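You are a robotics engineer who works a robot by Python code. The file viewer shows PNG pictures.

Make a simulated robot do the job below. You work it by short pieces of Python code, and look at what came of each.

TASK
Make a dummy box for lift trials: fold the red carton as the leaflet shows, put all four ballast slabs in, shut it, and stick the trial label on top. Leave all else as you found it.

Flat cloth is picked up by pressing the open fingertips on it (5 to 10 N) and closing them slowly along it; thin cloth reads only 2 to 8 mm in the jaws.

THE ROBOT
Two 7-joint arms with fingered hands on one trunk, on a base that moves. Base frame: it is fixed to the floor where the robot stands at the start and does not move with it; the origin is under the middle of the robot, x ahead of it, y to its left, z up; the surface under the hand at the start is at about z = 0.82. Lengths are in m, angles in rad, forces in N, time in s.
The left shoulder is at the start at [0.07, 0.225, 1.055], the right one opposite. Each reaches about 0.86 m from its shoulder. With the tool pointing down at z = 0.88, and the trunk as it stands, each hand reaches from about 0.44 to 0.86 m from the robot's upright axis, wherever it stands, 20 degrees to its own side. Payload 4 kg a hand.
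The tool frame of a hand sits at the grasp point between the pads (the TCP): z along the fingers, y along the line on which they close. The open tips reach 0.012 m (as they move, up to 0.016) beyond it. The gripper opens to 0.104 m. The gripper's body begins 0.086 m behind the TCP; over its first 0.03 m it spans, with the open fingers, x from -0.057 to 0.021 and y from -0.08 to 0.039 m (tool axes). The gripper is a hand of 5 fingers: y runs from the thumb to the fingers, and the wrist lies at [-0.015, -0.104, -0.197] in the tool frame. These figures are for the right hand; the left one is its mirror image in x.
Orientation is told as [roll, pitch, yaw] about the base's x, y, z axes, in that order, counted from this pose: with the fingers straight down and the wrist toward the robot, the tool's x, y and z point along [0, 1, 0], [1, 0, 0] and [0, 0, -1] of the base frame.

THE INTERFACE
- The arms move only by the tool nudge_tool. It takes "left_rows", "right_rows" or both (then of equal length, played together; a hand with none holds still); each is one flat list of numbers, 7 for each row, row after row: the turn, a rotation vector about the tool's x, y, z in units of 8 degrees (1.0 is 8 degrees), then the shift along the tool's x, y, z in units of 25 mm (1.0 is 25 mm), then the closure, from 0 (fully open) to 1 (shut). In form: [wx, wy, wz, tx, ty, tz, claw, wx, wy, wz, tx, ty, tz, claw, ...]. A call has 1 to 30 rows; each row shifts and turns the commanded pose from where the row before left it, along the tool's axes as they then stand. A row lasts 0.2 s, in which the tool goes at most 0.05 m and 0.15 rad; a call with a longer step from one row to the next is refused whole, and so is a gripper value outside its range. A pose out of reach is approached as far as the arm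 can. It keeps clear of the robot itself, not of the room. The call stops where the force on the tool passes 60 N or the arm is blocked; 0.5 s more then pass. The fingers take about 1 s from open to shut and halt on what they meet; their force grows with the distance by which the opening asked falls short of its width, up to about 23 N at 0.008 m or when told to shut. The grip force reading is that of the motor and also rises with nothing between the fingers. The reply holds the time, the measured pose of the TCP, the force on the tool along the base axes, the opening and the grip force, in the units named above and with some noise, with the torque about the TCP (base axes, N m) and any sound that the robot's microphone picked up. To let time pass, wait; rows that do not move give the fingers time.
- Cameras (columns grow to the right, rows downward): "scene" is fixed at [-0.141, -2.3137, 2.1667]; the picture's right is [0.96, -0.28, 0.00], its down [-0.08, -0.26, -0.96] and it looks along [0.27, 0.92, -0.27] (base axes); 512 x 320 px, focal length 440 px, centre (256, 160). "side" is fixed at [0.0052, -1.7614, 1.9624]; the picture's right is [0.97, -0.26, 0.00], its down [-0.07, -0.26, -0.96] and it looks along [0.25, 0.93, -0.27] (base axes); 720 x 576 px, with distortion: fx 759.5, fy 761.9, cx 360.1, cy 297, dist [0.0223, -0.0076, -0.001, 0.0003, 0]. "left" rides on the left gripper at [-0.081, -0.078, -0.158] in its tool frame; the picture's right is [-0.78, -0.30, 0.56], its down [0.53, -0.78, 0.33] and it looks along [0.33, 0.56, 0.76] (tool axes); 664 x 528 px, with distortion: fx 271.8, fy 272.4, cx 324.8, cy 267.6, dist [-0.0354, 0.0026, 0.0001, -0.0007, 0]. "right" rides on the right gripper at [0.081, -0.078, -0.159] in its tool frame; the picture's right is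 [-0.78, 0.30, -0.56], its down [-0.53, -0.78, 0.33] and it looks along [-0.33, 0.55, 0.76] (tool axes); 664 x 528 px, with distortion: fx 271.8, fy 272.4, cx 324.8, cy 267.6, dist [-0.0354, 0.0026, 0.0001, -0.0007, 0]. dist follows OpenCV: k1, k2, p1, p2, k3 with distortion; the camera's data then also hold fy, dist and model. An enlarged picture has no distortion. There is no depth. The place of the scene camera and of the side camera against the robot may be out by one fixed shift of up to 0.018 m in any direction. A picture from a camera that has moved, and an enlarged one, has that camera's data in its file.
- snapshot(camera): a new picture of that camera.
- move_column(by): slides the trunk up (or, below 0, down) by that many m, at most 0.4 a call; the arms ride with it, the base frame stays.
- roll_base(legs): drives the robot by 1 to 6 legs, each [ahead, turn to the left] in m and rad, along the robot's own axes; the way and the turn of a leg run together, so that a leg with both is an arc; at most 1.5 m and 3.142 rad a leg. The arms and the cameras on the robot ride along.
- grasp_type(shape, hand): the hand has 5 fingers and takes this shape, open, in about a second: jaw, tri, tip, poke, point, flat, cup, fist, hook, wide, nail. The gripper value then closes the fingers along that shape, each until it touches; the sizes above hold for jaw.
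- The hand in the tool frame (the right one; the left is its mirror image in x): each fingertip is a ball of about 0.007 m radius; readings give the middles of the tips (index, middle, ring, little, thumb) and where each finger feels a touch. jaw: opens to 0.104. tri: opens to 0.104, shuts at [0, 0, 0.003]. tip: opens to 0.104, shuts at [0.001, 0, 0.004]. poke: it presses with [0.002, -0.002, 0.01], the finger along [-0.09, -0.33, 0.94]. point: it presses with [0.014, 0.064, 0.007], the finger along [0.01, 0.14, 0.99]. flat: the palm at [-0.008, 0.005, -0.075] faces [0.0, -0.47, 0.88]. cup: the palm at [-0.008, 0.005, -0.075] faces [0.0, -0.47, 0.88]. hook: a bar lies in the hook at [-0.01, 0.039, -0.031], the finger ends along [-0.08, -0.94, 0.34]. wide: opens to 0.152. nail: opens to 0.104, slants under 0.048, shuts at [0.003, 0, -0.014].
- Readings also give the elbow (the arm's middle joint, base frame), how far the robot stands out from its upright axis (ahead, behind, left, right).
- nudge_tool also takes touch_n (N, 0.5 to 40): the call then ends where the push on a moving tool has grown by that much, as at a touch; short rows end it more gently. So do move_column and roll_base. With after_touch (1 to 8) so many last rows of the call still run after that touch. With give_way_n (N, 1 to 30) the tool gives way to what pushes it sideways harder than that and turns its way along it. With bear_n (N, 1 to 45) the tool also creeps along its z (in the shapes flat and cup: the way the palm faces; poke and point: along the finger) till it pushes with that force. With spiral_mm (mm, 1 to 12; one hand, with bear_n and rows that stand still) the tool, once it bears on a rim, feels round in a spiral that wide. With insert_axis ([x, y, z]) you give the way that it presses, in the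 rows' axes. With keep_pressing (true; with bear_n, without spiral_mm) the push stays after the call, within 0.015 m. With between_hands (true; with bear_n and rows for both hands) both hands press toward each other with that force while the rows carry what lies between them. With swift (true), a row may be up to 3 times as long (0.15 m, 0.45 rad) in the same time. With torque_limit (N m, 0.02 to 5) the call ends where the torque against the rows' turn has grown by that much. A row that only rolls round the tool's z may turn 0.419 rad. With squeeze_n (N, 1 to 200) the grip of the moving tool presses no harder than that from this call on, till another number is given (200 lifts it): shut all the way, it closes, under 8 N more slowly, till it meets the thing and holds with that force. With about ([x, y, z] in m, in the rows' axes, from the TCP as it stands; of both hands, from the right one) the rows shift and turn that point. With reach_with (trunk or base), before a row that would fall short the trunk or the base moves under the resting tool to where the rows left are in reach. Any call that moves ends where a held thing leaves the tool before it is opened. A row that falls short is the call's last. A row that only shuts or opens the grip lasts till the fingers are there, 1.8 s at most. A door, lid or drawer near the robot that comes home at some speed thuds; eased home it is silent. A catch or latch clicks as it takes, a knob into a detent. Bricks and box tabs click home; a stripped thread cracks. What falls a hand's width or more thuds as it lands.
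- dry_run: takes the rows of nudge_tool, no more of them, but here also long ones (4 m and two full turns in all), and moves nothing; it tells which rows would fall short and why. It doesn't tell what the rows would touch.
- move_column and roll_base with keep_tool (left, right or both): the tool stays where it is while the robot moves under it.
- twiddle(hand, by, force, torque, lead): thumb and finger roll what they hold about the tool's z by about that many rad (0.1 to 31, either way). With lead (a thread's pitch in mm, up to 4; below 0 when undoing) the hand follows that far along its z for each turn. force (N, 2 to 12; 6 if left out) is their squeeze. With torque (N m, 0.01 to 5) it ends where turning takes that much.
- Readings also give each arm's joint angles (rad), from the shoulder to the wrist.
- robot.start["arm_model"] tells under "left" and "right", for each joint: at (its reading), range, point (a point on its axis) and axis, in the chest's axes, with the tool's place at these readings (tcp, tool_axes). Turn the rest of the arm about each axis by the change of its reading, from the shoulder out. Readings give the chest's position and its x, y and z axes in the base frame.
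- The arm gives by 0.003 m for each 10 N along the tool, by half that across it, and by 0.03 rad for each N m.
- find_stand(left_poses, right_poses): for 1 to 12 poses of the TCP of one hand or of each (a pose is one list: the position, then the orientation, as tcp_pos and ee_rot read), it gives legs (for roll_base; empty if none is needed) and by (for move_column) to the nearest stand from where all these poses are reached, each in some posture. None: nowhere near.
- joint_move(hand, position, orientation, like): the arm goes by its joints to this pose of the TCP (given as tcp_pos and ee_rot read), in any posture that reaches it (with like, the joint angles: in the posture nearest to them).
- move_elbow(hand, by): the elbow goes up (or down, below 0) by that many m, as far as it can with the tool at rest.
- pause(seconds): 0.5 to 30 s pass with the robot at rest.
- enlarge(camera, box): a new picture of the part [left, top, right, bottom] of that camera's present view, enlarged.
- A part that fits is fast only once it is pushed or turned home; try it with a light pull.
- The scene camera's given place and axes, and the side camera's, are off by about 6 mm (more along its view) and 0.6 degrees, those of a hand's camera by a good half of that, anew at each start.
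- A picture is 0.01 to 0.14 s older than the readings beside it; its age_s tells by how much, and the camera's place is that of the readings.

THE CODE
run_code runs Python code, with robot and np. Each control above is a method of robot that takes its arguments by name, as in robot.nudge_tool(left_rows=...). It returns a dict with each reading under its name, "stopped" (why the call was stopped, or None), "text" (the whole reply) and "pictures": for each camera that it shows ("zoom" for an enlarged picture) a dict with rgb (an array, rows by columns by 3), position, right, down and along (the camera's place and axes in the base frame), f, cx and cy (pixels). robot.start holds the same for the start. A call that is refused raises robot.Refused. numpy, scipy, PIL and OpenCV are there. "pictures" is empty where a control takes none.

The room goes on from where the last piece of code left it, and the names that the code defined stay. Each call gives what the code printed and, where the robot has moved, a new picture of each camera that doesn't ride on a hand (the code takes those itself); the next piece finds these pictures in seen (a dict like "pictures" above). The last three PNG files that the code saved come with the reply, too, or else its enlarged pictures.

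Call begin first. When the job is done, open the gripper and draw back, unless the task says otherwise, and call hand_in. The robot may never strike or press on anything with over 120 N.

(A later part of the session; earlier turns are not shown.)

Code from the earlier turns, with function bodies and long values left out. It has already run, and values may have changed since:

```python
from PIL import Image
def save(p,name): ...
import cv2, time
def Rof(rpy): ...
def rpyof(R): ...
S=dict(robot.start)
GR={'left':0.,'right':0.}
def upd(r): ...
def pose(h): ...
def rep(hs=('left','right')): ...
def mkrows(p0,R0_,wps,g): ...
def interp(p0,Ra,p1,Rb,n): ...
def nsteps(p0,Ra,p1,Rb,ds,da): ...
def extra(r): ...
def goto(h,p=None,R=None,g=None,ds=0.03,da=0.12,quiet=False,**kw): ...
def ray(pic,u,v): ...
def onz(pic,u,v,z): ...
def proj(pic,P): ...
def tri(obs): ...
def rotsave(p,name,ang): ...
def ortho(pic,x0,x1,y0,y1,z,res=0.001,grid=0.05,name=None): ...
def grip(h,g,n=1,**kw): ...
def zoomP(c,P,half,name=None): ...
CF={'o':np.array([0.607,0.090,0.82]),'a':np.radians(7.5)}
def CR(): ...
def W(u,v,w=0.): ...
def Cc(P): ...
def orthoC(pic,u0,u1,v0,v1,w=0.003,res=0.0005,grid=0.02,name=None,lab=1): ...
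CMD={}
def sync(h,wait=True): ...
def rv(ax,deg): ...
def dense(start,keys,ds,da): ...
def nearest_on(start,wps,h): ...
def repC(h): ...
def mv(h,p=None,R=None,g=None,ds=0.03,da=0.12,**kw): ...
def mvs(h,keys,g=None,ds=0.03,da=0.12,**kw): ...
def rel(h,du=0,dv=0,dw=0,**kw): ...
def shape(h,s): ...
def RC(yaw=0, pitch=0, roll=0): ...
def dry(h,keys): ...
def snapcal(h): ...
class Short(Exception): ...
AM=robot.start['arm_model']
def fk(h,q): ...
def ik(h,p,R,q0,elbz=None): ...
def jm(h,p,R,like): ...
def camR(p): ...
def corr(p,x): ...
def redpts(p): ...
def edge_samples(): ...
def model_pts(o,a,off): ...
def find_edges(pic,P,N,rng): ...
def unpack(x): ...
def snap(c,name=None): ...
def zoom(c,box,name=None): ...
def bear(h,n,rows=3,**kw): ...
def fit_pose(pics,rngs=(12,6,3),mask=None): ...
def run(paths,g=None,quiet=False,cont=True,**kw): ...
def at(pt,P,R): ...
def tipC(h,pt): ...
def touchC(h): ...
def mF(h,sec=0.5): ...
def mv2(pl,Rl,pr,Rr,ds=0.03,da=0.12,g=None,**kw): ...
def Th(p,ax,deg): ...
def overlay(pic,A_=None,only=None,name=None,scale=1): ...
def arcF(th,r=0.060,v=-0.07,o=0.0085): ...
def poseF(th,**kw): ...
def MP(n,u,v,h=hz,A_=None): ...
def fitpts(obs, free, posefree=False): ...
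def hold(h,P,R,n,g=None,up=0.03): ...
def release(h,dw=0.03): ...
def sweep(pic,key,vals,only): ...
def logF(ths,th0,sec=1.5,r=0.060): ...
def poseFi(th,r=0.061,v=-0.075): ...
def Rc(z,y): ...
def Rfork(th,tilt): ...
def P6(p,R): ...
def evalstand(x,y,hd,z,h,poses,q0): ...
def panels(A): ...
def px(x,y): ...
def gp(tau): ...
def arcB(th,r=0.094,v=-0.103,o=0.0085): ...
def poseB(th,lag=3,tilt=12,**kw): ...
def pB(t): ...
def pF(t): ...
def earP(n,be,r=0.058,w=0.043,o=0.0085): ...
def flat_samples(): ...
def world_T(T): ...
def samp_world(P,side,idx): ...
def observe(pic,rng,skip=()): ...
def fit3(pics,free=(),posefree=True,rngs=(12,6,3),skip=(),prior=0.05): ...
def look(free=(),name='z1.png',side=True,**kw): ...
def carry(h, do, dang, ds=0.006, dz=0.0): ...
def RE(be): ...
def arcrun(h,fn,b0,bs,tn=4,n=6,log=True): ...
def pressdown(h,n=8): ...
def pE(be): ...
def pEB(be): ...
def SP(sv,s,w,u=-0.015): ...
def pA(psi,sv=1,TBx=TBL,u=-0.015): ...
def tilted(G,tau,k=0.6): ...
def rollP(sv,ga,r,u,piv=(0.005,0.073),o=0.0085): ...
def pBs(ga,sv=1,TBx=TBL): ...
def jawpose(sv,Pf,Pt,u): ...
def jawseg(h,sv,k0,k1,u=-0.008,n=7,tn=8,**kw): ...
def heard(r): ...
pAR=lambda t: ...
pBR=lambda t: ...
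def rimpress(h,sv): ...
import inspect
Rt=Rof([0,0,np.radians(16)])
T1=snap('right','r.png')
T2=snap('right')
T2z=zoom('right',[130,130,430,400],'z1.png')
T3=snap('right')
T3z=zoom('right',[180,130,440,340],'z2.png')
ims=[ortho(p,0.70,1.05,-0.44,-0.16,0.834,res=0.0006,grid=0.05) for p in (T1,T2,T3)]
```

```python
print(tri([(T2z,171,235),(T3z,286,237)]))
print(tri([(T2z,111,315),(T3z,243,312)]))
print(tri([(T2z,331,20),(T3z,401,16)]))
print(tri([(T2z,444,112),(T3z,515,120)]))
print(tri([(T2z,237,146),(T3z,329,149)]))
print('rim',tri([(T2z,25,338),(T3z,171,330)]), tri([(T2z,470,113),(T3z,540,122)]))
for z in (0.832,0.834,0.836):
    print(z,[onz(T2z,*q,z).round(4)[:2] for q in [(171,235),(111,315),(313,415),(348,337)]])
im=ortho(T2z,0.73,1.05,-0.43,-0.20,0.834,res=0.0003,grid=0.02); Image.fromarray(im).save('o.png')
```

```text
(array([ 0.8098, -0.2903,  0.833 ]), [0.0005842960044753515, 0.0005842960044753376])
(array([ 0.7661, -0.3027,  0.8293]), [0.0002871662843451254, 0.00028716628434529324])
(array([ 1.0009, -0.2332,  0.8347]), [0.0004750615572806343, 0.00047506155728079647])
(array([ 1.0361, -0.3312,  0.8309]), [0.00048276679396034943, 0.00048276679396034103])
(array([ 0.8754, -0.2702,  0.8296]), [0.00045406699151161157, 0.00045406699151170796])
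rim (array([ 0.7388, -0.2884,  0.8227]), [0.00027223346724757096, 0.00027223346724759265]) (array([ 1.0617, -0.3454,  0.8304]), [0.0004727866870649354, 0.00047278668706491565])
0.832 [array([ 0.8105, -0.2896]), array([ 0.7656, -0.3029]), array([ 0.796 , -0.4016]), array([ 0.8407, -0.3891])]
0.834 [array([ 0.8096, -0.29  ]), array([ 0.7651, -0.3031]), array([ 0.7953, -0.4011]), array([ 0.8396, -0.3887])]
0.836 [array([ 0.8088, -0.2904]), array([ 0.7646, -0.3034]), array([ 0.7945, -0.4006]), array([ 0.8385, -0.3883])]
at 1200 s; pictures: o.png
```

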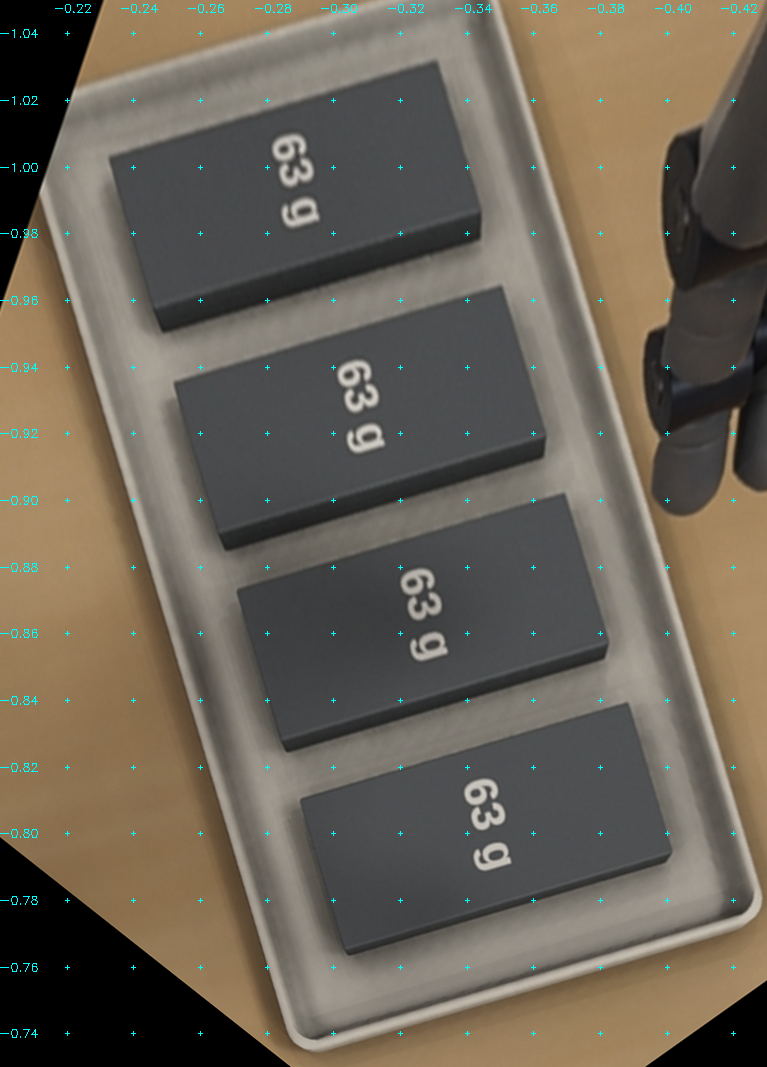

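```python
SL=[np.array([0.8032,-0.3458]),np.array([0.8667,-0.327]),np.array([0.9292,-0.308]),np.array([0.997,-0.289])]
Rt=Rof([0,0,np.radians(16.6)])
mv('right',np.array([0.62,-0.33,1.0]),Rt)
shape('right','tri')
for g in (0.0,0.4,0.5,0.6):
    grip('right',g); print(g,S['right_width'],S['right_fingertips'])
shape('right','jaw')
for g in (0.4,0.5,0.6):
    grip('right',g); print(g,S['right_width'],S['right_fingertips'])
def P6_(p,R): return [float(x) for x in list(p)+list(rpyof(R))]
poses=[P6_([*SL[3],0.833],Rt),P6_([*SL[3],0.95],Rt),P6_([*SL[0],0.833],Rt),P6_(W(0,0.033,0.013),RC(90)),P6_(W(0,-0.033,0.013),RC(90)),P6_(W(0,0.033,0.13),RC(90))]
print(robot.find_stand(right_poses=poses)['text'])
for st in [(0.16,-0.08,21),(0.18,-0.12,21),(0.17,-0.15,16),(0.2,-0.1,10)]:
    print(st); 
    for o in evalstand(st[0],st[1],st[2],1.175,'right',poses,[1.295, 1.19, -1.159, 1.428, 1.255, -1.096, 0.33]): print('  ',o)
print(AM['right']['range'])
```

```text
right C [-126.5 -352.9  178.2] err [-0.8  0.4 -1.8] aerr 0.2 F [0.7 0.6 0.4] w 0.0645 gf 0.1
0.0 0.0958 [[0.0082, 0.0583, 0.0028], [-0.0104, 0.0592, 0.0037], [-0.025, -0.0067, -0.055], [-0.036, -0.0077, -0.0625], [0.0003, -0.0589, 0.0008]]
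0.4 0.0616 [[0.0083, 0.0382, 0.0042], [-0.0091, 0.0382, 0.0047], [-0.025, -0.0067, -0.055], [-0.036, -0.0077, -0.0625], [-0.0003, -0.0379, 0.003]]
0.5 0.052 [[0.0089, 0.0335, 0.0046], [-0.0096, 0.033, 0.0035], [-0.0253, -0.0081, -0.0549], [-0.036, -0.0077, -0.0625], [-0.0004, -0.0332, 0.0028]]
0.6 0.0414 [[0.0084, 0.027, 0.0046], [-0.009, 0.0271, 0.0045], [-0.0257, -0.0066, -0.0555], [-0.036, -0.0077, -0.0625], [0.0007, -0.0275, 0.0036]]
0.4 0.0637 [[0.0059, 0.0401, 0.0042], [-0.0109, 0.0391, 0.004], [-0.028, 0.0391, -0.0006], [-0.0428, 0.0408, -0.0117], [-0.001, -0.0373, 0.0031]]
0.5 0.0525 [[0.0062, 0.0328, 0.0048], [-0.0115, 0.0333, 0.0036], [-0.0273, 0.0345, -0.0005], [-0.0418, 0.0359, -0.013], [-0.0005, -0.0337, 0.0031]]
0.6 0.0415 [[0.0058, 0.0259, 0.0026], [-0.0109, 0.027, 0.0034], [-0.0271, 0.0295, 0.0004], [-0.0415, 0.0305, -0.0132], [0.0001, -0.0261, 0.0017]]
legs: [[0.0, -0.321], [0.2372, 0.0], [0.0, 0.321]]
by: 0.0
(0.16, -0.08, 21)
   (array([ 1.14,  0.77, -1.12,  0.69,  1.32, -0.78, -0.08]), np.float64(0.0), array([ 0.6 , -0.39,  1.08]))
   (array([ 1.12,  0.73, -0.53,  0.85,  0.88, -1.19, -0.09]), np.float64(0.0), array([ 0.6 , -0.38,  1.08]))
   (array([ 0.1 ,  1.29, -0.3 ,  1.74,  1.  , -0.83,  0.44]), np.float64(0.0), array([ 0.45, -0.55,  1.08]))
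   (array([ 1.23,  0.58, -1.6 ,  1.8 ,  1.57, -0.85, -0.55]), np.float64(0.0), array([ 0.62, -0.32,  1.08]))
   (array([ 1.19,  0.75, -1.53,  1.83,  1.65, -0.9 , -0.72]), np.float64(0.0), array([ 0.6 , -0.38,  1.08]))
   (array([ 1.21,  0.57, -1.22,  1.89,  1.58, -1.21, -0.42]), np.float64(0.0), array([ 0.62, -0.32,  1.08]))
(0.18, -0.12, 21)
   (array([ 1.13,  0.82, -1.19,  0.9 ,  1.2 , -0.79,  0.17]), np.float64(0.0), array([ 0.61, -0.44,  1.08]))
   (array([ 1.11,  0.79, -0.7 ,  1.03,  0.94, -1.18,  0.11]), np.float64(0.0), array([ 0.62, -0.43,  1.08]))
   (array([ 0.18,  1.29, -0.42,  1.85,  0.87, -0.87,  0.62]), np.float64(0.0), array([ 0.47, -0.59,  1.08]))
   (array([ 1.26,  0.46, -1.63,  1.75,  1.52, -0.83, -0.45]), np.float64(0.0), array([ 0.64, -0.32,  1.08]))
   (array([ 1.22,  0.64, -1.58,  1.81,  1.59, -0.87, -0.6 ]), np.float64(0.0), array([ 0.63, -0.38,  1.08]))
   (array([ 1.23,  0.45, -1.26,  1.85,  1.53, -1.19, -0.34]), np.float64(0.0), array([ 0.64, -0.32,  1.08]))
(0.17, -0.15, 16)
   (array([ 1.21,  0.55, -1.21,  0.65,  1.2 , -0.79,  0.09]), np.float64(0.0), array([ 0.61, -0.42,  1.08]))
   (array([ 1.19,  0.51, -0.61,  0.82,  0.76, -1.19,  0.03]), np.float64(0.0), array([ 0.61, -0.41,  1.08]))
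   (array([ 0.78,  1.17, -1.04,  1.78,  0.85, -0.9 ,  0.71]), np.float64(0.0), array([ 0.49, -0.6 ,  1.08]))
   (array([ 1.28,  0.25, -1.64,  1.54,  1.62, -0.85, -0.56]), np.float64(0.0), array([ 0.61, -0.32,  1.08]))
   (array([ 1.26,  0.42, -1.6 ,  1.62,  1.67, -0.89, -0.68]), np.float64(0.0), array([ 0.61, -0.38,  1.08]))
   (array([ 1.26,  0.24, -1.27,  1.64,  1.54, -1.22, -0.43]), np.float64(0.0), array([ 0.61, -0.32,  1.08]))
(0.2, -0.1, 10)
   (array([ 1.22,  0.55, -1.26,  0.74,  1.24, -0.78,  0.07]), np.float64(0.0), array([ 0.61, -0.42,  1.08]))
   (array([ 1.19,  0.52, -0.71,  0.9 ,  0.86, -1.18,  0.02]), np.float64(0.0), array([ 0.61, -0.41,  1.08]))
   (array([ 0.79,  1.17, -1.05,  1.79,  0.9 , -0.87,  0.6 ]), np.float64(0.0), array([ 0.47, -0.58,  1.08]))
   (array([ 1.28,  0.26, -1.67,  1.68,  1.58, -0.84, -0.52]), np.float64(0.0), array([ 0.62, -0.32,  1.08]))
   (array([ 1.26,  0.44, -1.64,  1.74,  1.64, -0.88, -0.67]), np.float64(0.0), array([ 0.62, -0.38,  1.08]))
   (array([ 1.26,  0.25, -1.31,  1.78,  1.55, -1.21, -0.4 ]), np.float64(0.0), array([ 0.62, -0.32,  1.08]))
[[-1.15192, 2.96706], [-0.40143, 2.56563], [-2.56563, 2.56563], [0.03491, 2.51327], [-2.86234, 2.86234], [-2.00713, 2.00713], [-3.00197, 3.00197]]
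at 1210 s; pictures: scene, side
```

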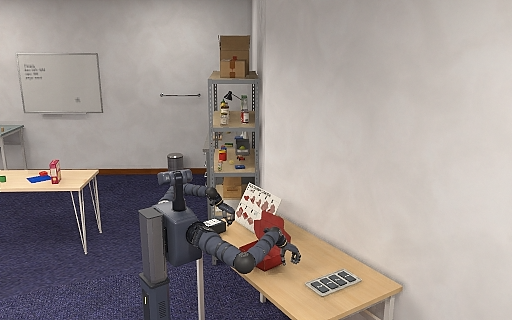

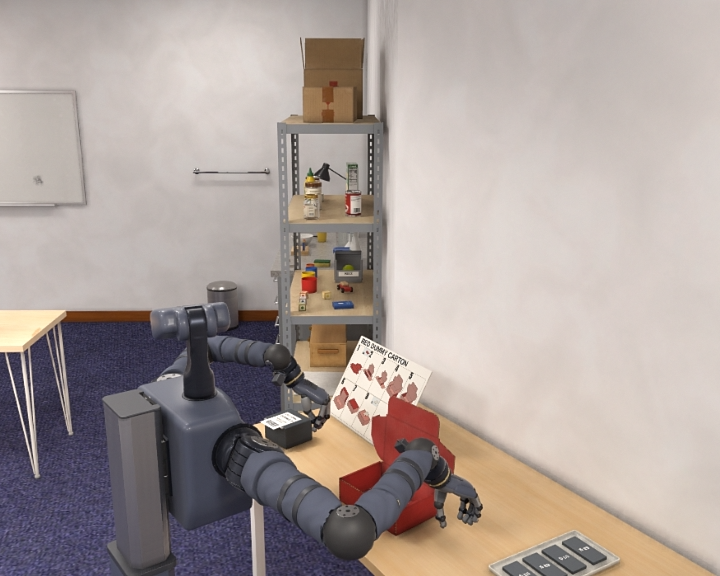

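```python
shape('right','tri'); grip('right',0.5)
mv('left',np.array([0.25,0.38,1.12]),Rof([0,0,np.radians(25)]))
r=upd(robot.roll_base(legs=[[0,-0.37],[0.16,0.0],[0,0.33]])); print(extra(r)); print(S['robot x, y, heading'])
sync('left'); sync('right')
print(pose('left')[0],pose('right')[0],S['left_elbow'],S['right_elbow'])
mv('right',np.array([*SL[0],0.90]),Rt,g=0.5); upd(robot.pause(seconds=0.5))
T4=snap('right'); T4z=zoom('right',[170,170,430,400],'z1.png')
im=ortho(T4z,0.73,0.93,-0.43,-0.24,0.832,res=0.0003,grid=0.02); Image.fromarray(im).save('o.png')
snap('left','l.png');
```

```text
left C [-154.   445.3  300. ] err [-0.8 -1.6  0. ] aerr 0.4 F [-0.3  0.7 -0.5] w 0.0 gf 23.2

[0.1978, -0.1046, 0.32]
[0.4342 0.3664 1.121 ] [ 0.7694 -0.358   0.9999] [0.0696, 0.4351, 1.1761] [0.4475, -0.6122, 1.1778]
right C [  31.5 -446.3   80.7] err [-1.3  0.2  0.7] aerr 0.2 F [-0.4  0.4  0. ] w 0.0512 gf 0.1
at 1222 s; pictures: scene, side, z1.png, o.png, l.png
```

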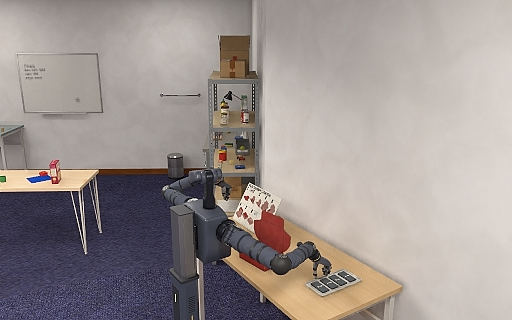

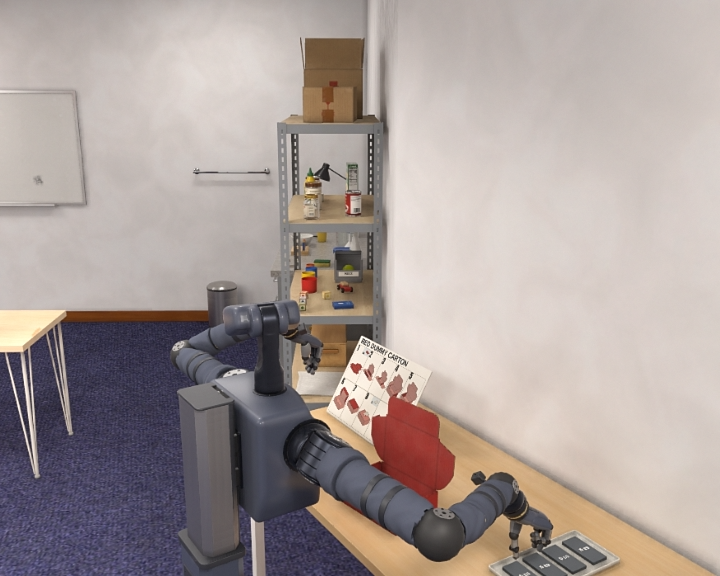

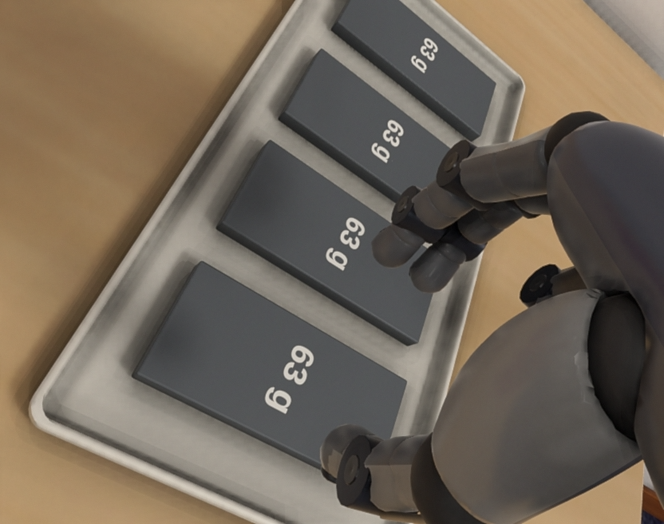

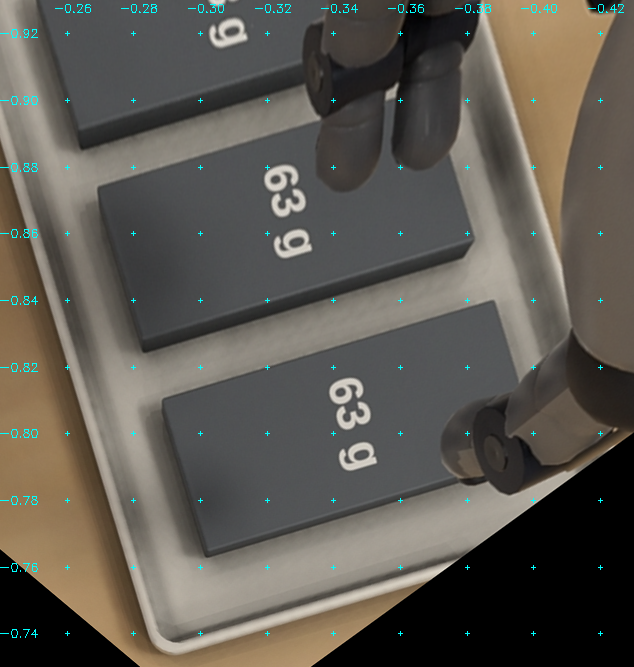

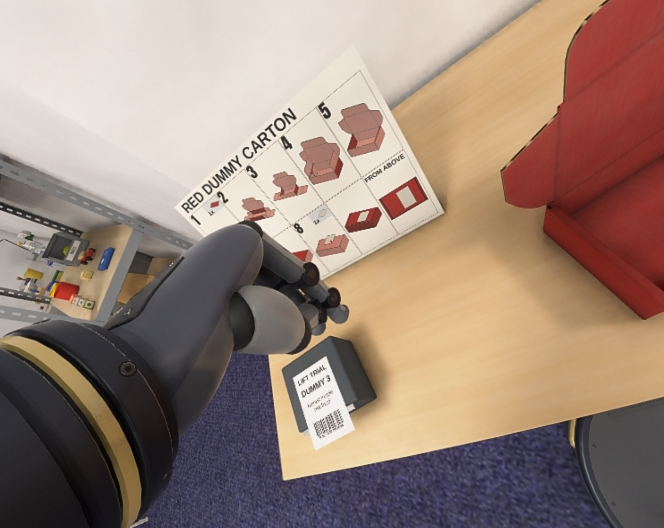

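```python
PLa=snap('left'); PLaz=zoom('left',[250,320,420,460])
h='right'
mv(h,np.array([*(SL[0]+[0.0005,0.0008]),0.853]),Rt,g=0.5); upd(robot.pause(seconds=0.5)); print(pose(h)[0])
mv(h,CMD[h][0]+[0,0,-0.026],ds=0.002,touch_n=2.5); print(pose(h)[0],S['right_touch'],S['right_fingertips'])
zoom('right',[200,220,420,440],'z1.png');
```

```text
right C [  34.4 -445.    32.2] err [ 0.8  1.  -0.8] aerr 0.2 F [ 0.8 -0.2  0.1] w 0.0512 gf 0.0
[ 0.8041 -0.3439  0.8524]
right C [  34.  -446.    16.5] err [0.4 0.1 0. ] aerr 0.2 F [-0.5  0.6  0.4] w 0.0518 gf 0.1
    right_touch: [[0.0132, 0.0349, 0.0118], [-0.0097, 0.0392, 0.0071], -, -, -] | stopped in row 11 (right hand): the force on the tool changed by as much as was asked; ~
[ 0.804  -0.3448  0.8365] [[0.0132, 0.0349, 0.0118], [-0.0097, 0.0392, 0.0071], None, None, None] [[0.0097, 0.0328, 0.0047], [-0.0091, 0.0332, 0.0039], [-0.0251, -0.0078, -0.055], [-0.0354, -0.0082, -0.0622], [-0.0006, -0.0334, 0.0033]]
at 1226 s; pictures: scene, side, z1.png
```

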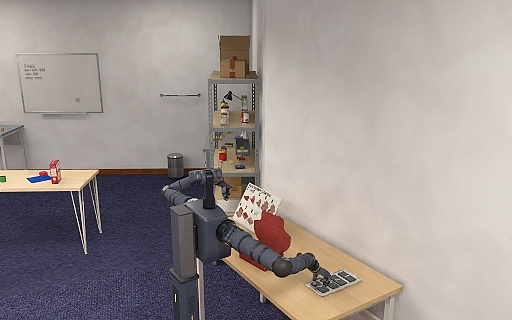

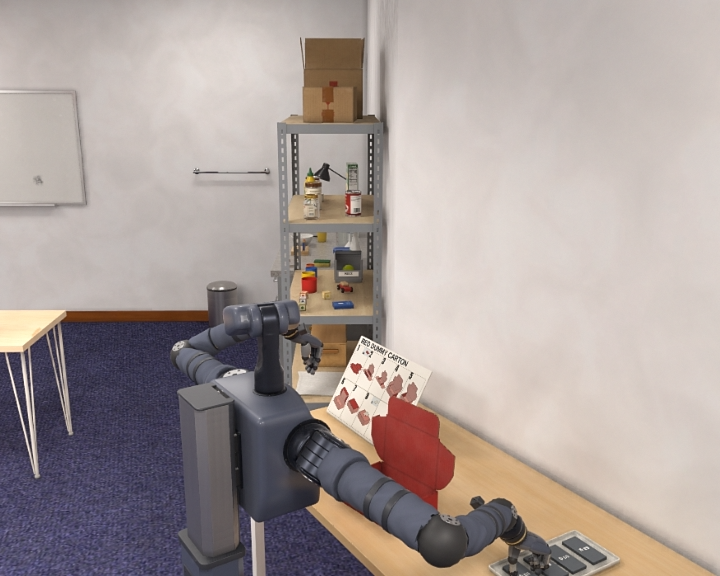

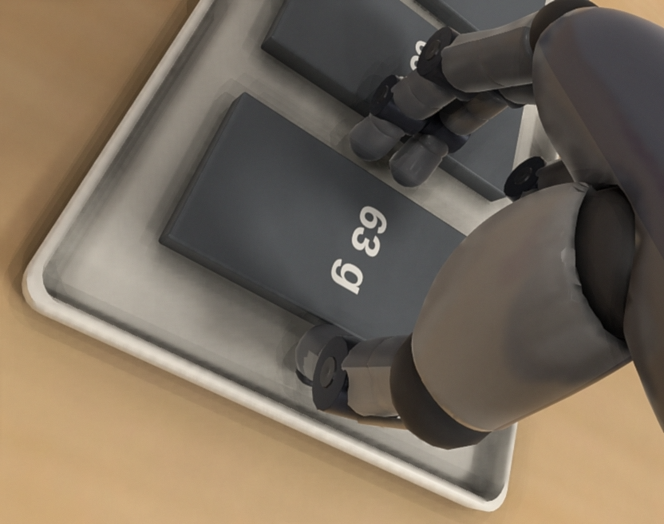

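```python
r=grip(h,1.0,squeeze_n=10); print(extra(r)); repC(h); print(S['right_fingertips'])
mv(h,CMD[h][0]+[0,0,0.03],ds=0.008,cont=False); print(mF(h),S['right_touch'],S['right_width'])
zoom('right',[200,220,420,440],'z1.png');
```

```text
left_mean force: [-0.11, 0.04, 0.11] | right_mean force: [-0.06, -0.22, 0.79] | right_touch: [[0.0094, 0.0233, 0.0037], [-0.0086, 0.0241, 0.004], -, -, [-0.0001, -0.0253, 0.0026]] | right joints allow a turn about the tool's z of: [2.443, -3.142]
right C [  34.1 -445.8   16.5] err [0.5 0.2 0. ] aerr 0.2 F [1.3 0.4 0.6] w 0.0429 gf 10.5
[[0.0078, 0.029, 0.0039], [-0.0081, 0.0295, 0.004], [-0.0248, -0.007, -0.06], [-0.0364, -0.0069, -0.0668], [0.0006, -0.0299, 0.0033]]
right C [  33.2 -446.5   46.7] err [-0.4 -0.5  0.2] aerr 0.2 F [ 0.3 -0.3 -1.3] w 0.0428 gf 10.1
    right_touch: [[0.0088, 0.0227, 0.0034], [-0.0082, 0.0234, 0.0033], -, -, [0.0, -0.024, 0.0045]]
[-0.43  0.3  -0.61] [[0.0086, 0.023, 0.0033], [-0.008, 0.0238, 0.0044], None, None, [-0.0005, -0.0243, 0.0041]] 0.0428
at 1229 s; pictures: scene, side, z1.png
```

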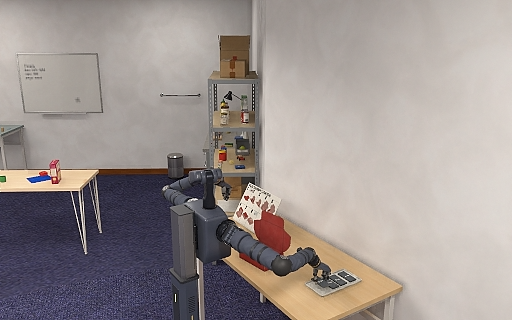

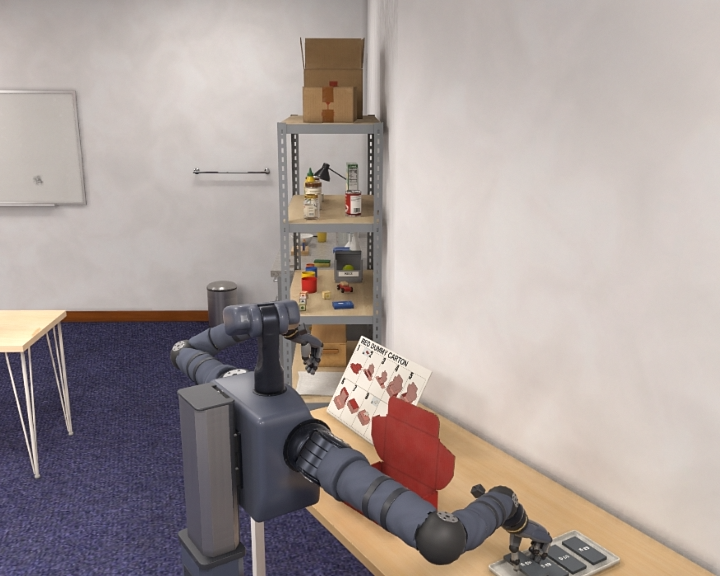

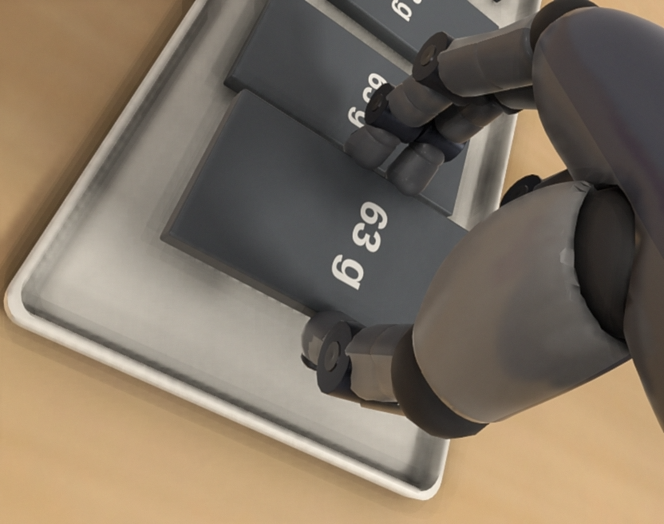

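```python
keys=[(np.array([*CMD[h][0][:2],0.95]),Rt),(W(-0.03,-0.30,0.13),RC(30)),(W(-0.02,-0.15,0.125),RC(75)),(W(-0.003,0.034,0.115),RC(90))]
dry(h,keys+[(W(0,0.034,0.012),RC(90))])
mvs(h,keys,ds=0.025,da=0.1,cont=False); print(S['right_joint angles'],S['right_elbow'])
mv('left',W(-0.10,0.20,0.20),RC(-60),quiet=True)
pics=look((),'z1.png'); print(CF)
```

```text
every row is in reach
right fingertips at the last pose, as now bent (base frame): [[0.546, 0.095, 0.827], [0.561, 0.104, 0.827], [0.59, 0.081, 0.897], [0.602, 0.084, 0.902], [0.579, 0.047, 0.828]]
right C [ -3.6  34.  114.5] err [-0.6 -0.  -0.5] aerr 0.3 F [ 0.5  0.8 -0.7] w 0.0422 gf 9.8
    right_touch: [[0.0088, 0.0244, 0.0039], [-0.0091, 0.0246, 0.0046], -, -, [0.0006, -0.0242, 0.0043]]
[1.208, 0.417, -1.276, 1.89, 1.489, -1.185, -0.314] [0.6457, -0.319, 1.0714]
left C [-42.7 280.4 253.1] err [ 1.3 -0.6  0.4] aerr 0.4 F [ 0.9  1.6 -0.7] w 0.0 gf 23.1
    left hand out of reach, approached as far as the arm can: row 5 (row 5: joint 4 at its end (1 is at the shoulder); short by 0.017 m and 0.07 rad) | right_touch: [[0.0087, 0.024, 0.0039], [-0.0084, 0.0238, 0.0042], -, -, [-0.0002, -0.0247, 0.0033]]
Traceback (most recent call last):
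  File "code111", line 4, in <module>
    mv('left',W(-0.10,0.20,0.20),RC(-60),quiet=True)
    ~~^^^^^^^^^^^^^^^^^^^^^^^^^^^^^^^^^^^^^^^^^^^^^^
  File "code11", line 47, in mv
    return run({h:dense(CMD[h],[(p,R)],ds,da)},g={h:GR[h] if g is None else g},**kw)
  File "code23", line 28, in run
    if bad: raise Short(r['stopped'] or 'short')
            ^^^^^^^^^^^^^^^^^^^^^^^^^^^^^^^^^^^^
Short: short
at 1237 s; pictures: scene, side
```

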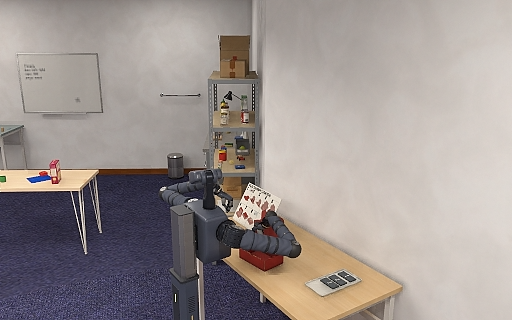

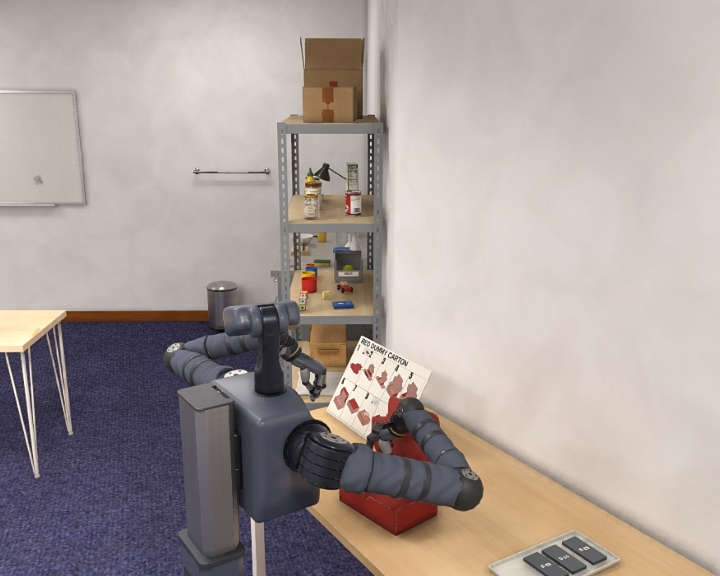

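```python
sync('left')
pics=look((),'z1.png'); print(CF)
```

```text
fit3 [106, 39, 101] med 1.11 {} pose [1.  0.6 0.3] hd 25.8 [0.5816 0.0438]
{'o': array([0.5816, 0.0438, 0.82  ]), 'a': np.float64(0.45068557370327983)}
at 1238 s; pictures: scene, side, z1.png
```

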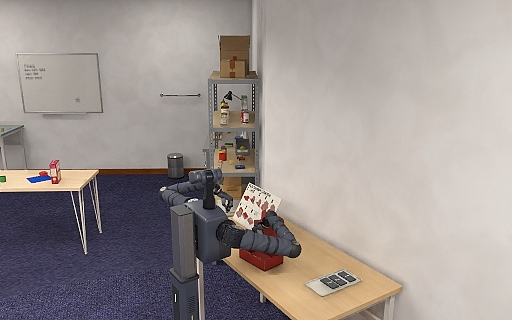

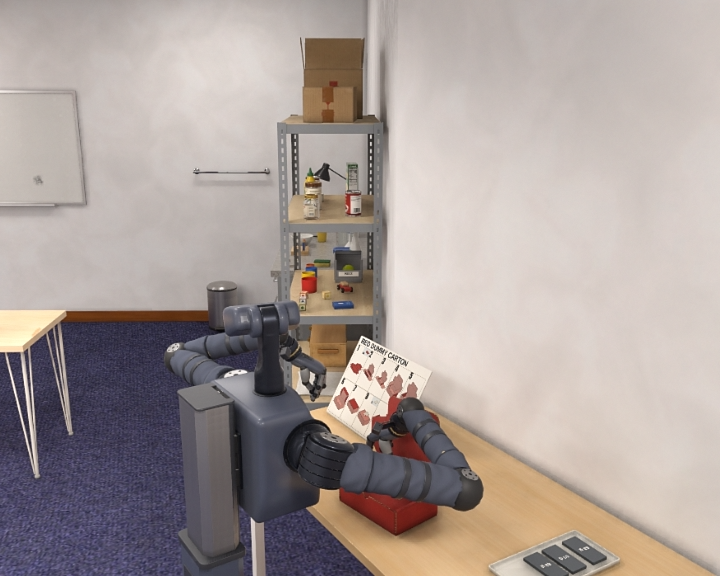

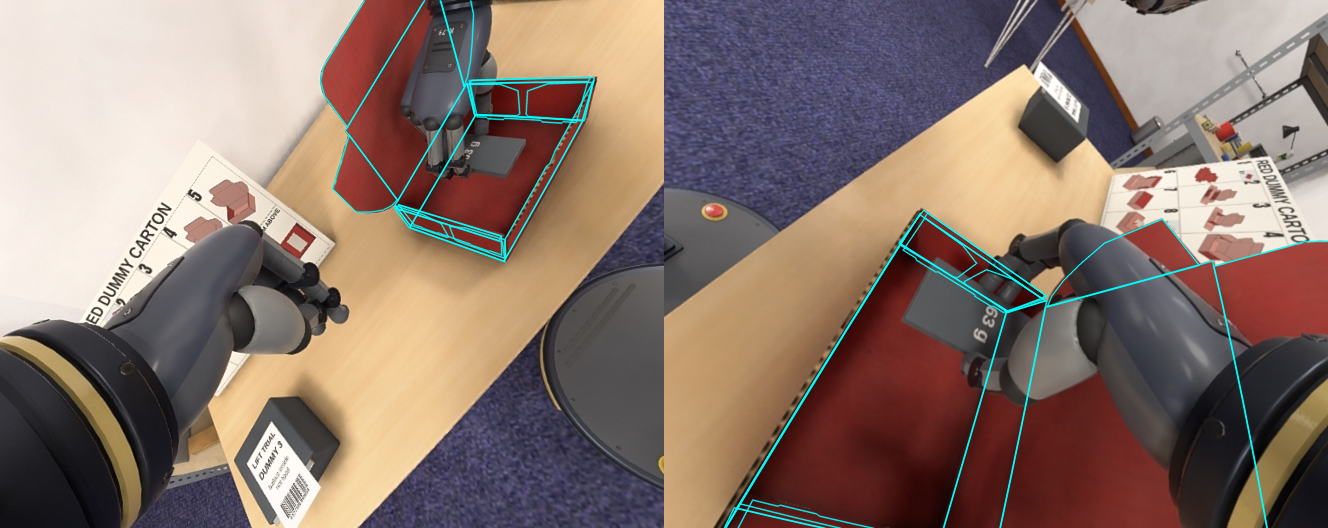

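```python
def place(v,wexp,u=0.003):
    mv(h,W(u,v,0.10),RC(90),cont=False,quiet=True)
    mv(h,W(u,v,wexp+0.012),RC(90),ds=0.012,touch_n=3,cont=False)
    mv(h,W(u,v,wexp-0.008),RC(90),ds=0.002,touch_n=2,cont=False)
    print(S['right_touch'])
def letgo():
    r=run({h:[CMD[h]]*4},g={h:0.5}); print(heard(r))
    mv(h,W(*Cc(CMD[h][0])[:2],0.115),RC(90),ds=0.02,quiet=True)
place(0.038,0.015)
zoom('right',[200,220,420,440],'z1.png');
```

```text
right C [ 3.8 37.7 26.4] err [ 0.8 -0.3 -0.6] aerr 0.3 F [ 0.4 -0.4 -1. ] w 0.0428 gf 10.3
    right_touch: [[0.0089, 0.0243, 0.004], [-0.009, 0.0246, 0.0035], -, -, [0.0, -0.0243, 0.004]]
right C [ 3.3 37.7 14.2] err [ 0.3 -0.3 -0.1] aerr 0.2 F [-0.5 -0.3  1.2] w 0.0432 gf 9.8
    right_touch: [[0.0075, 0.0242, 0.0041], [-0.009, 0.024, 0.0043], -, -, [-0.0003, -0.0243, 0.0026]] | stopped in row 9 (right hand): the force on the tool changed by as much as was asked; ~
[[0.0075, 0.0242, 0.0041], [-0.009, 0.024, 0.0043], None, None, [-0.0003, -0.0243, 0.0026]]
at 1244 s; pictures: scene, side, z1.png
```

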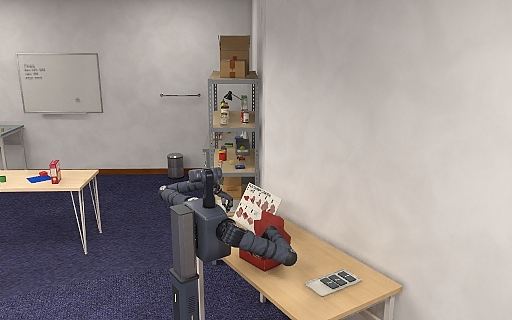

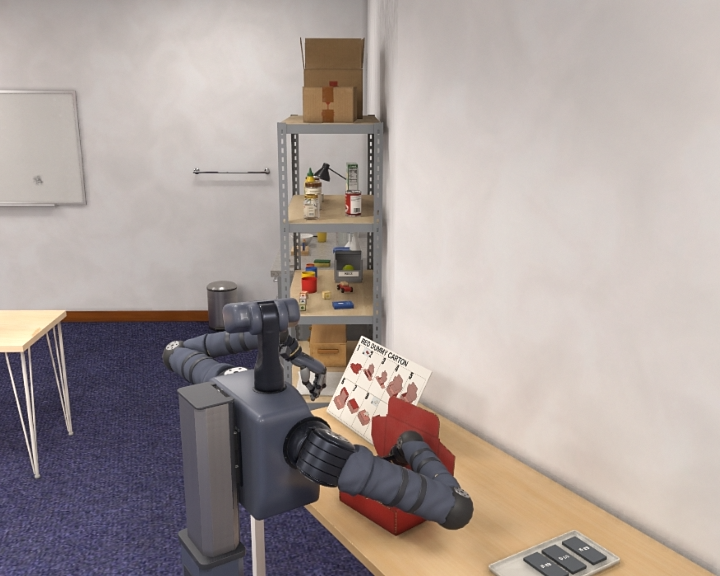

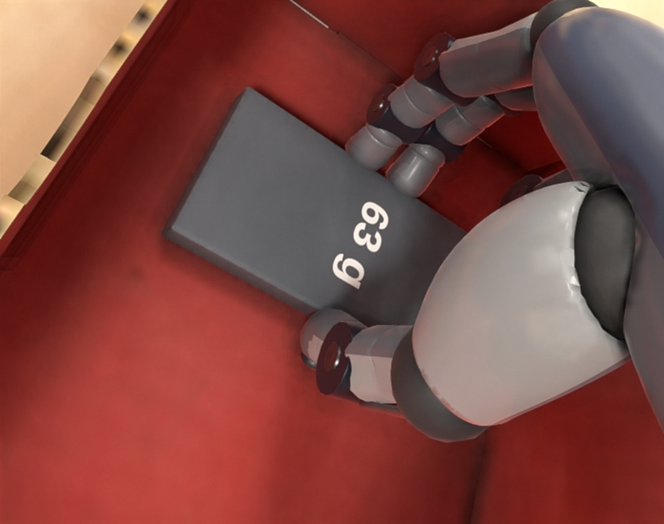

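```python
letgo()
def totray(i):
    keys=[(W(-0.02,-0.15,0.125),RC(75)),(W(-0.03,-0.30,0.13),RC(30)),(np.array([*SL[i],0.93]),Rt),(np.array([*SL[i],0.89]),Rt)]
    mvs(h,keys,ds=0.035,da=0.12,g=0.5); upd(robot.pause(seconds=0.5))
    T=zoom('right',[170,170,430,400])
    im=ortho(T,SL[i][0]-0.07,SL[i][0]+0.1,SL[i][1]-0.08,SL[i][1]+0.09,0.832,res=0.0003,grid=0.02)
    c,s=np.cos(np.radians(16.6)),np.sin(np.radians(16.6))
    pts=[SL[i]+a*0.023*np.array([c,s])+b*0.051*np.array([-s,c]) for a,b in((1,1),(1,-1),(-1,-1),(-1,1))]
    px=np.array([[(SL[i][1]+0.09-p[1])/0.0003,(SL[i][0]+0.1-p[0])/0.0003] for p in pts]).astype(np.int32)
    cv2.polylines(im,[px],True,(255,255,0),1); Image.fromarray(im).save('o.png')
totray(1)
```

```text
right C [ 3.4 37.6 16.1] err [ 0.4 -0.4  1.8] aerr 0.2 F [-0.1  0.2  0. ] w 0.0511 gf 0.1
    left_mean force: [0.15, 0.2, 0.11] | right_mean force: [-0.13, 0.16, 0.13]
[]
right C [  94.4 -457.8   71.2] err [-0.7  0.1  1.2] aerr 0.2 F [-0.3  0.9  0.1] w 0.0512 gf 0.0
at 1253 s; pictures: scene, side, o.png
```

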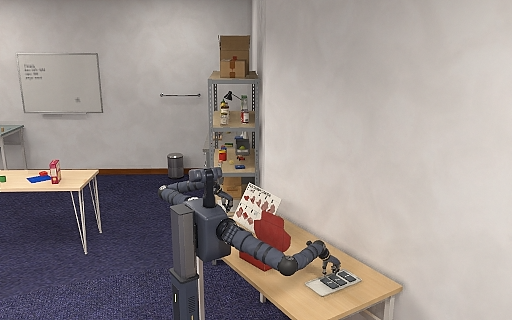

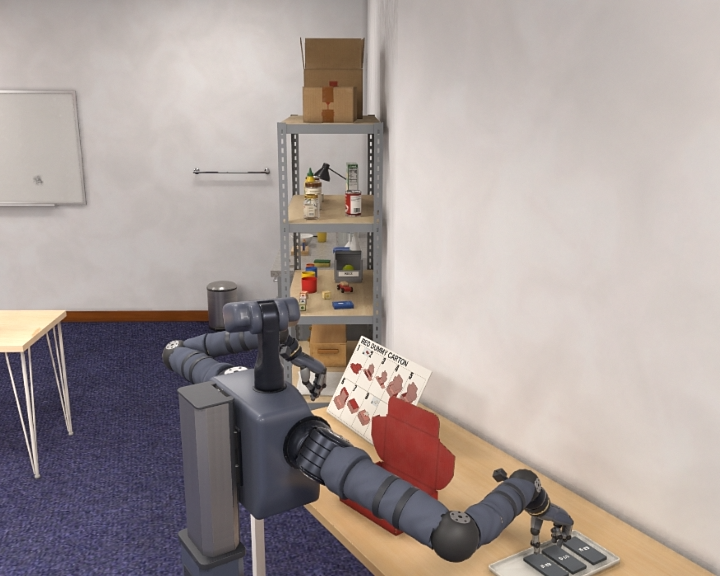

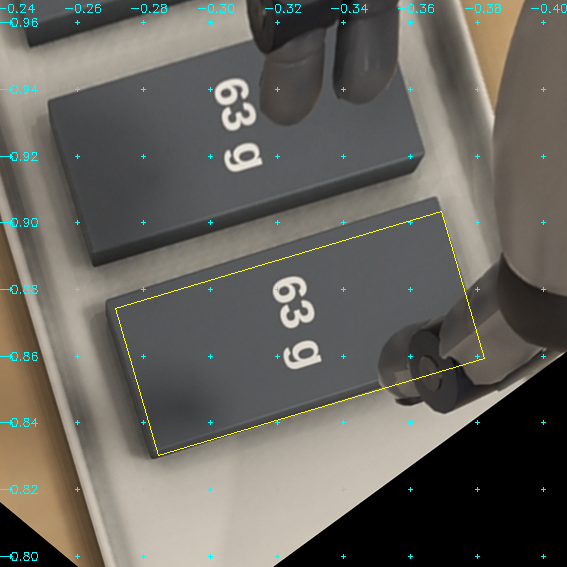

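```python
dS=np.array([np.cos(np.radians(16.6)),np.sin(np.radians(16.6))])
def pick(c,off):
    mv(h,np.array([*(c+off*dS),0.853]),Rt,g=0.5,quiet=True)
    mv(h,CMD[h][0]+[0,0,-0.026],ds=0.002,touch_n=3); print(pose(h)[0])
    if pose(h)[0][2]>0.8385: print('HIGH'); return False
    mv(h,np.array([*(c+off*dS/2),CMD[h][0][2]+0.0003]),quiet=True)
    r=grip(h,1.0,squeeze_n=10); repC(h)
    mv(h,CMD[h][0]+[0,0,0.03],ds=0.008,cont=False); print(mF(h),S['right_width'])
    zoom('right',[200,220,420,440],'z1.png'); return True
SL[1]=np.array([0.8695,-0.325])
pick(SL[1],-0.004)
```

```text
right C [  92.5 -456.3   15.1] err [-2.1  0.5 -0.1] aerr 0.4 F [-0.9  0.6  0.2] w 0.0519 gf 0.0
    right_touch: [-, -, -, -, [0.0042, -0.0383, 0.0118]] | stopped in row 12 (right hand): the force on the tool changed by as much as was asked; ~
[ 0.8636 -0.3266  0.8351]
right C [  94.6 -457.8   16. ] err [-1.9 -0.8  0.5] aerr 0.4 F [ 0.4 -0.8  0.4] w 0.0436 gf 10.1
right C [  95.9 -457.4   46.7] err [-0.6 -0.3  1.2] aerr 0.5 F [-0.2  0.5 -0.9] w 0.0433 gf 10.0
    right_touch: [[0.0079, 0.0236, 0.0045], [-0.0087, 0.0244, 0.0048], -, -, [0.0002, -0.024, 0.0031]]
[-0.08  0.02 -0.76] 0.0433
at 1260 s; pictures: scene, side, z1.png
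```

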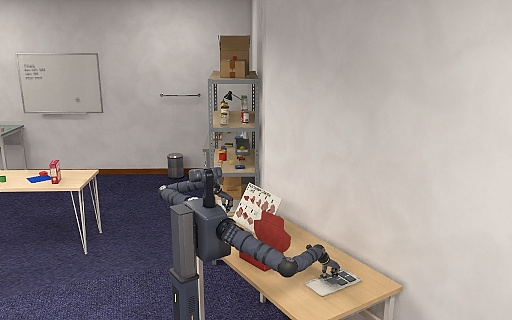

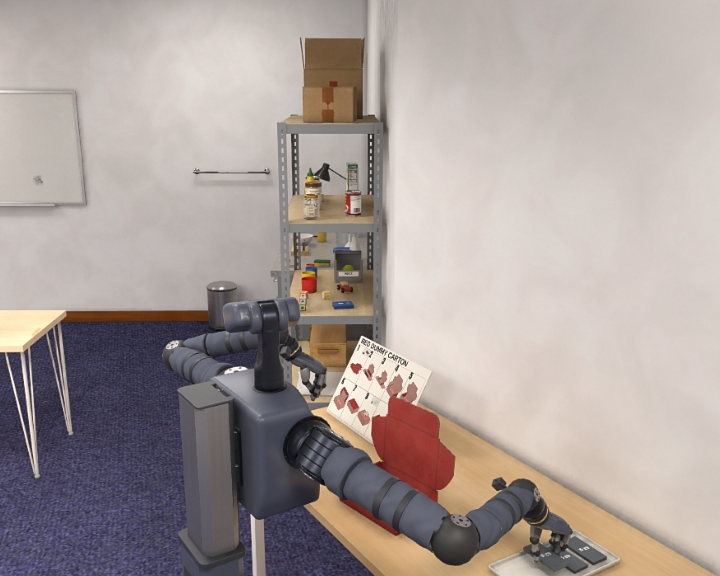

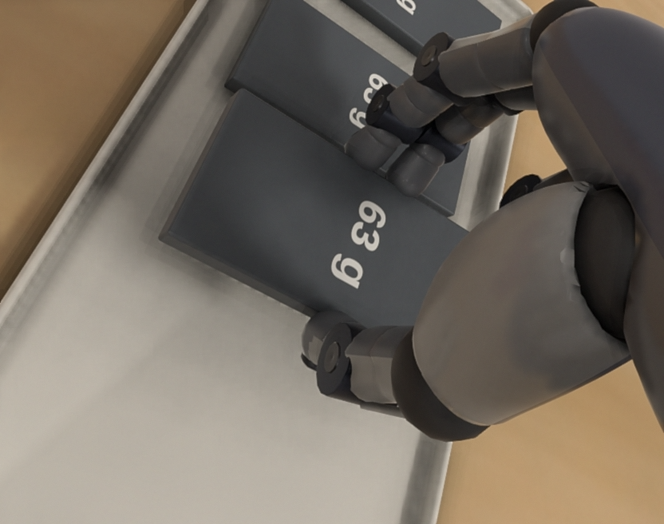

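```python
def tobox(v):
    keys=[(np.array([*CMD[h][0][:2],0.95]),Rt),(W(-0.03,-0.30,0.13),RC(30)),(W(-0.02,-0.15,0.125),RC(75)),(W(0.0,v,0.115),RC(90))]
    mvs(h,keys,ds=0.025,da=0.1,cont=False)
tobox(-0.032); place(-0.032,0.015); letgo(); snap('right','r.png'); totray(2)
```

```text
right C [  1.2 -30.6 116.3] err [1.2 1.4 1.3] aerr 0.2 F [-0.4 -0.3 -0.1] w 0.0433 gf 9.9
    right_touch: [[0.0095, 0.0234, 0.0035], [-0.0094, 0.0238, 0.004], -, -, [0.0001, -0.0245, 0.0029]]
right C [  3.9 -31.8  26.5] err [ 0.9  0.2 -0.5] aerr 0.2 F [-0.4 -0.  -0.2] w 0.0433 gf 10.3
    right_touch: [[0.0092, 0.0226, 0.0042], [-0.0098, 0.0243, 0.0044], -, -, [-0.0003, -0.0245, 0.0021]]
right C [  4.2 -31.   14.7] err [1.2 1.  0.1] aerr 0.2 F [ 0.5 -0.7 -0.4] w 0.0436 gf 9.7
    right_touch: [[0.0095, 0.0227, 0.0032], [-0.0091, 0.0227, 0.0037], -, -, [-0.0002, -0.0251, 0.0033]] | stopped in row 9 (right hand): the force on the tool changed by as much as was asked; ~
[[0.0095, 0.0227, 0.0032], [-0.0091, 0.0227, 0.0037], None, None, [-0.0002, -0.0251, 0.0033]]
right C [  4.3 -31.1  14.9] err [1.3 0.9 0.3] aerr 0.2 F [ 0.1 -0.3  0.4] w 0.051 gf 0.0
    left_mean force: [-0.19, -0.22, 0.07] | right_mean force: [0.37, -0.1, 1.08] | right_touch: [[0.0132, 0.0337, 0.0118], [-0.0133, 0.0315, 0.0114], -, -, -]
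[]
right C [ 158.7 -469.    69.7] err [-0.9 -0.9 -0.3] aerr 0.2 F [ 0.4 -0.2  0.2] w 0.0523 gf 0.1
at 1280 s; pictures: scene, side, r.png, o.png
```

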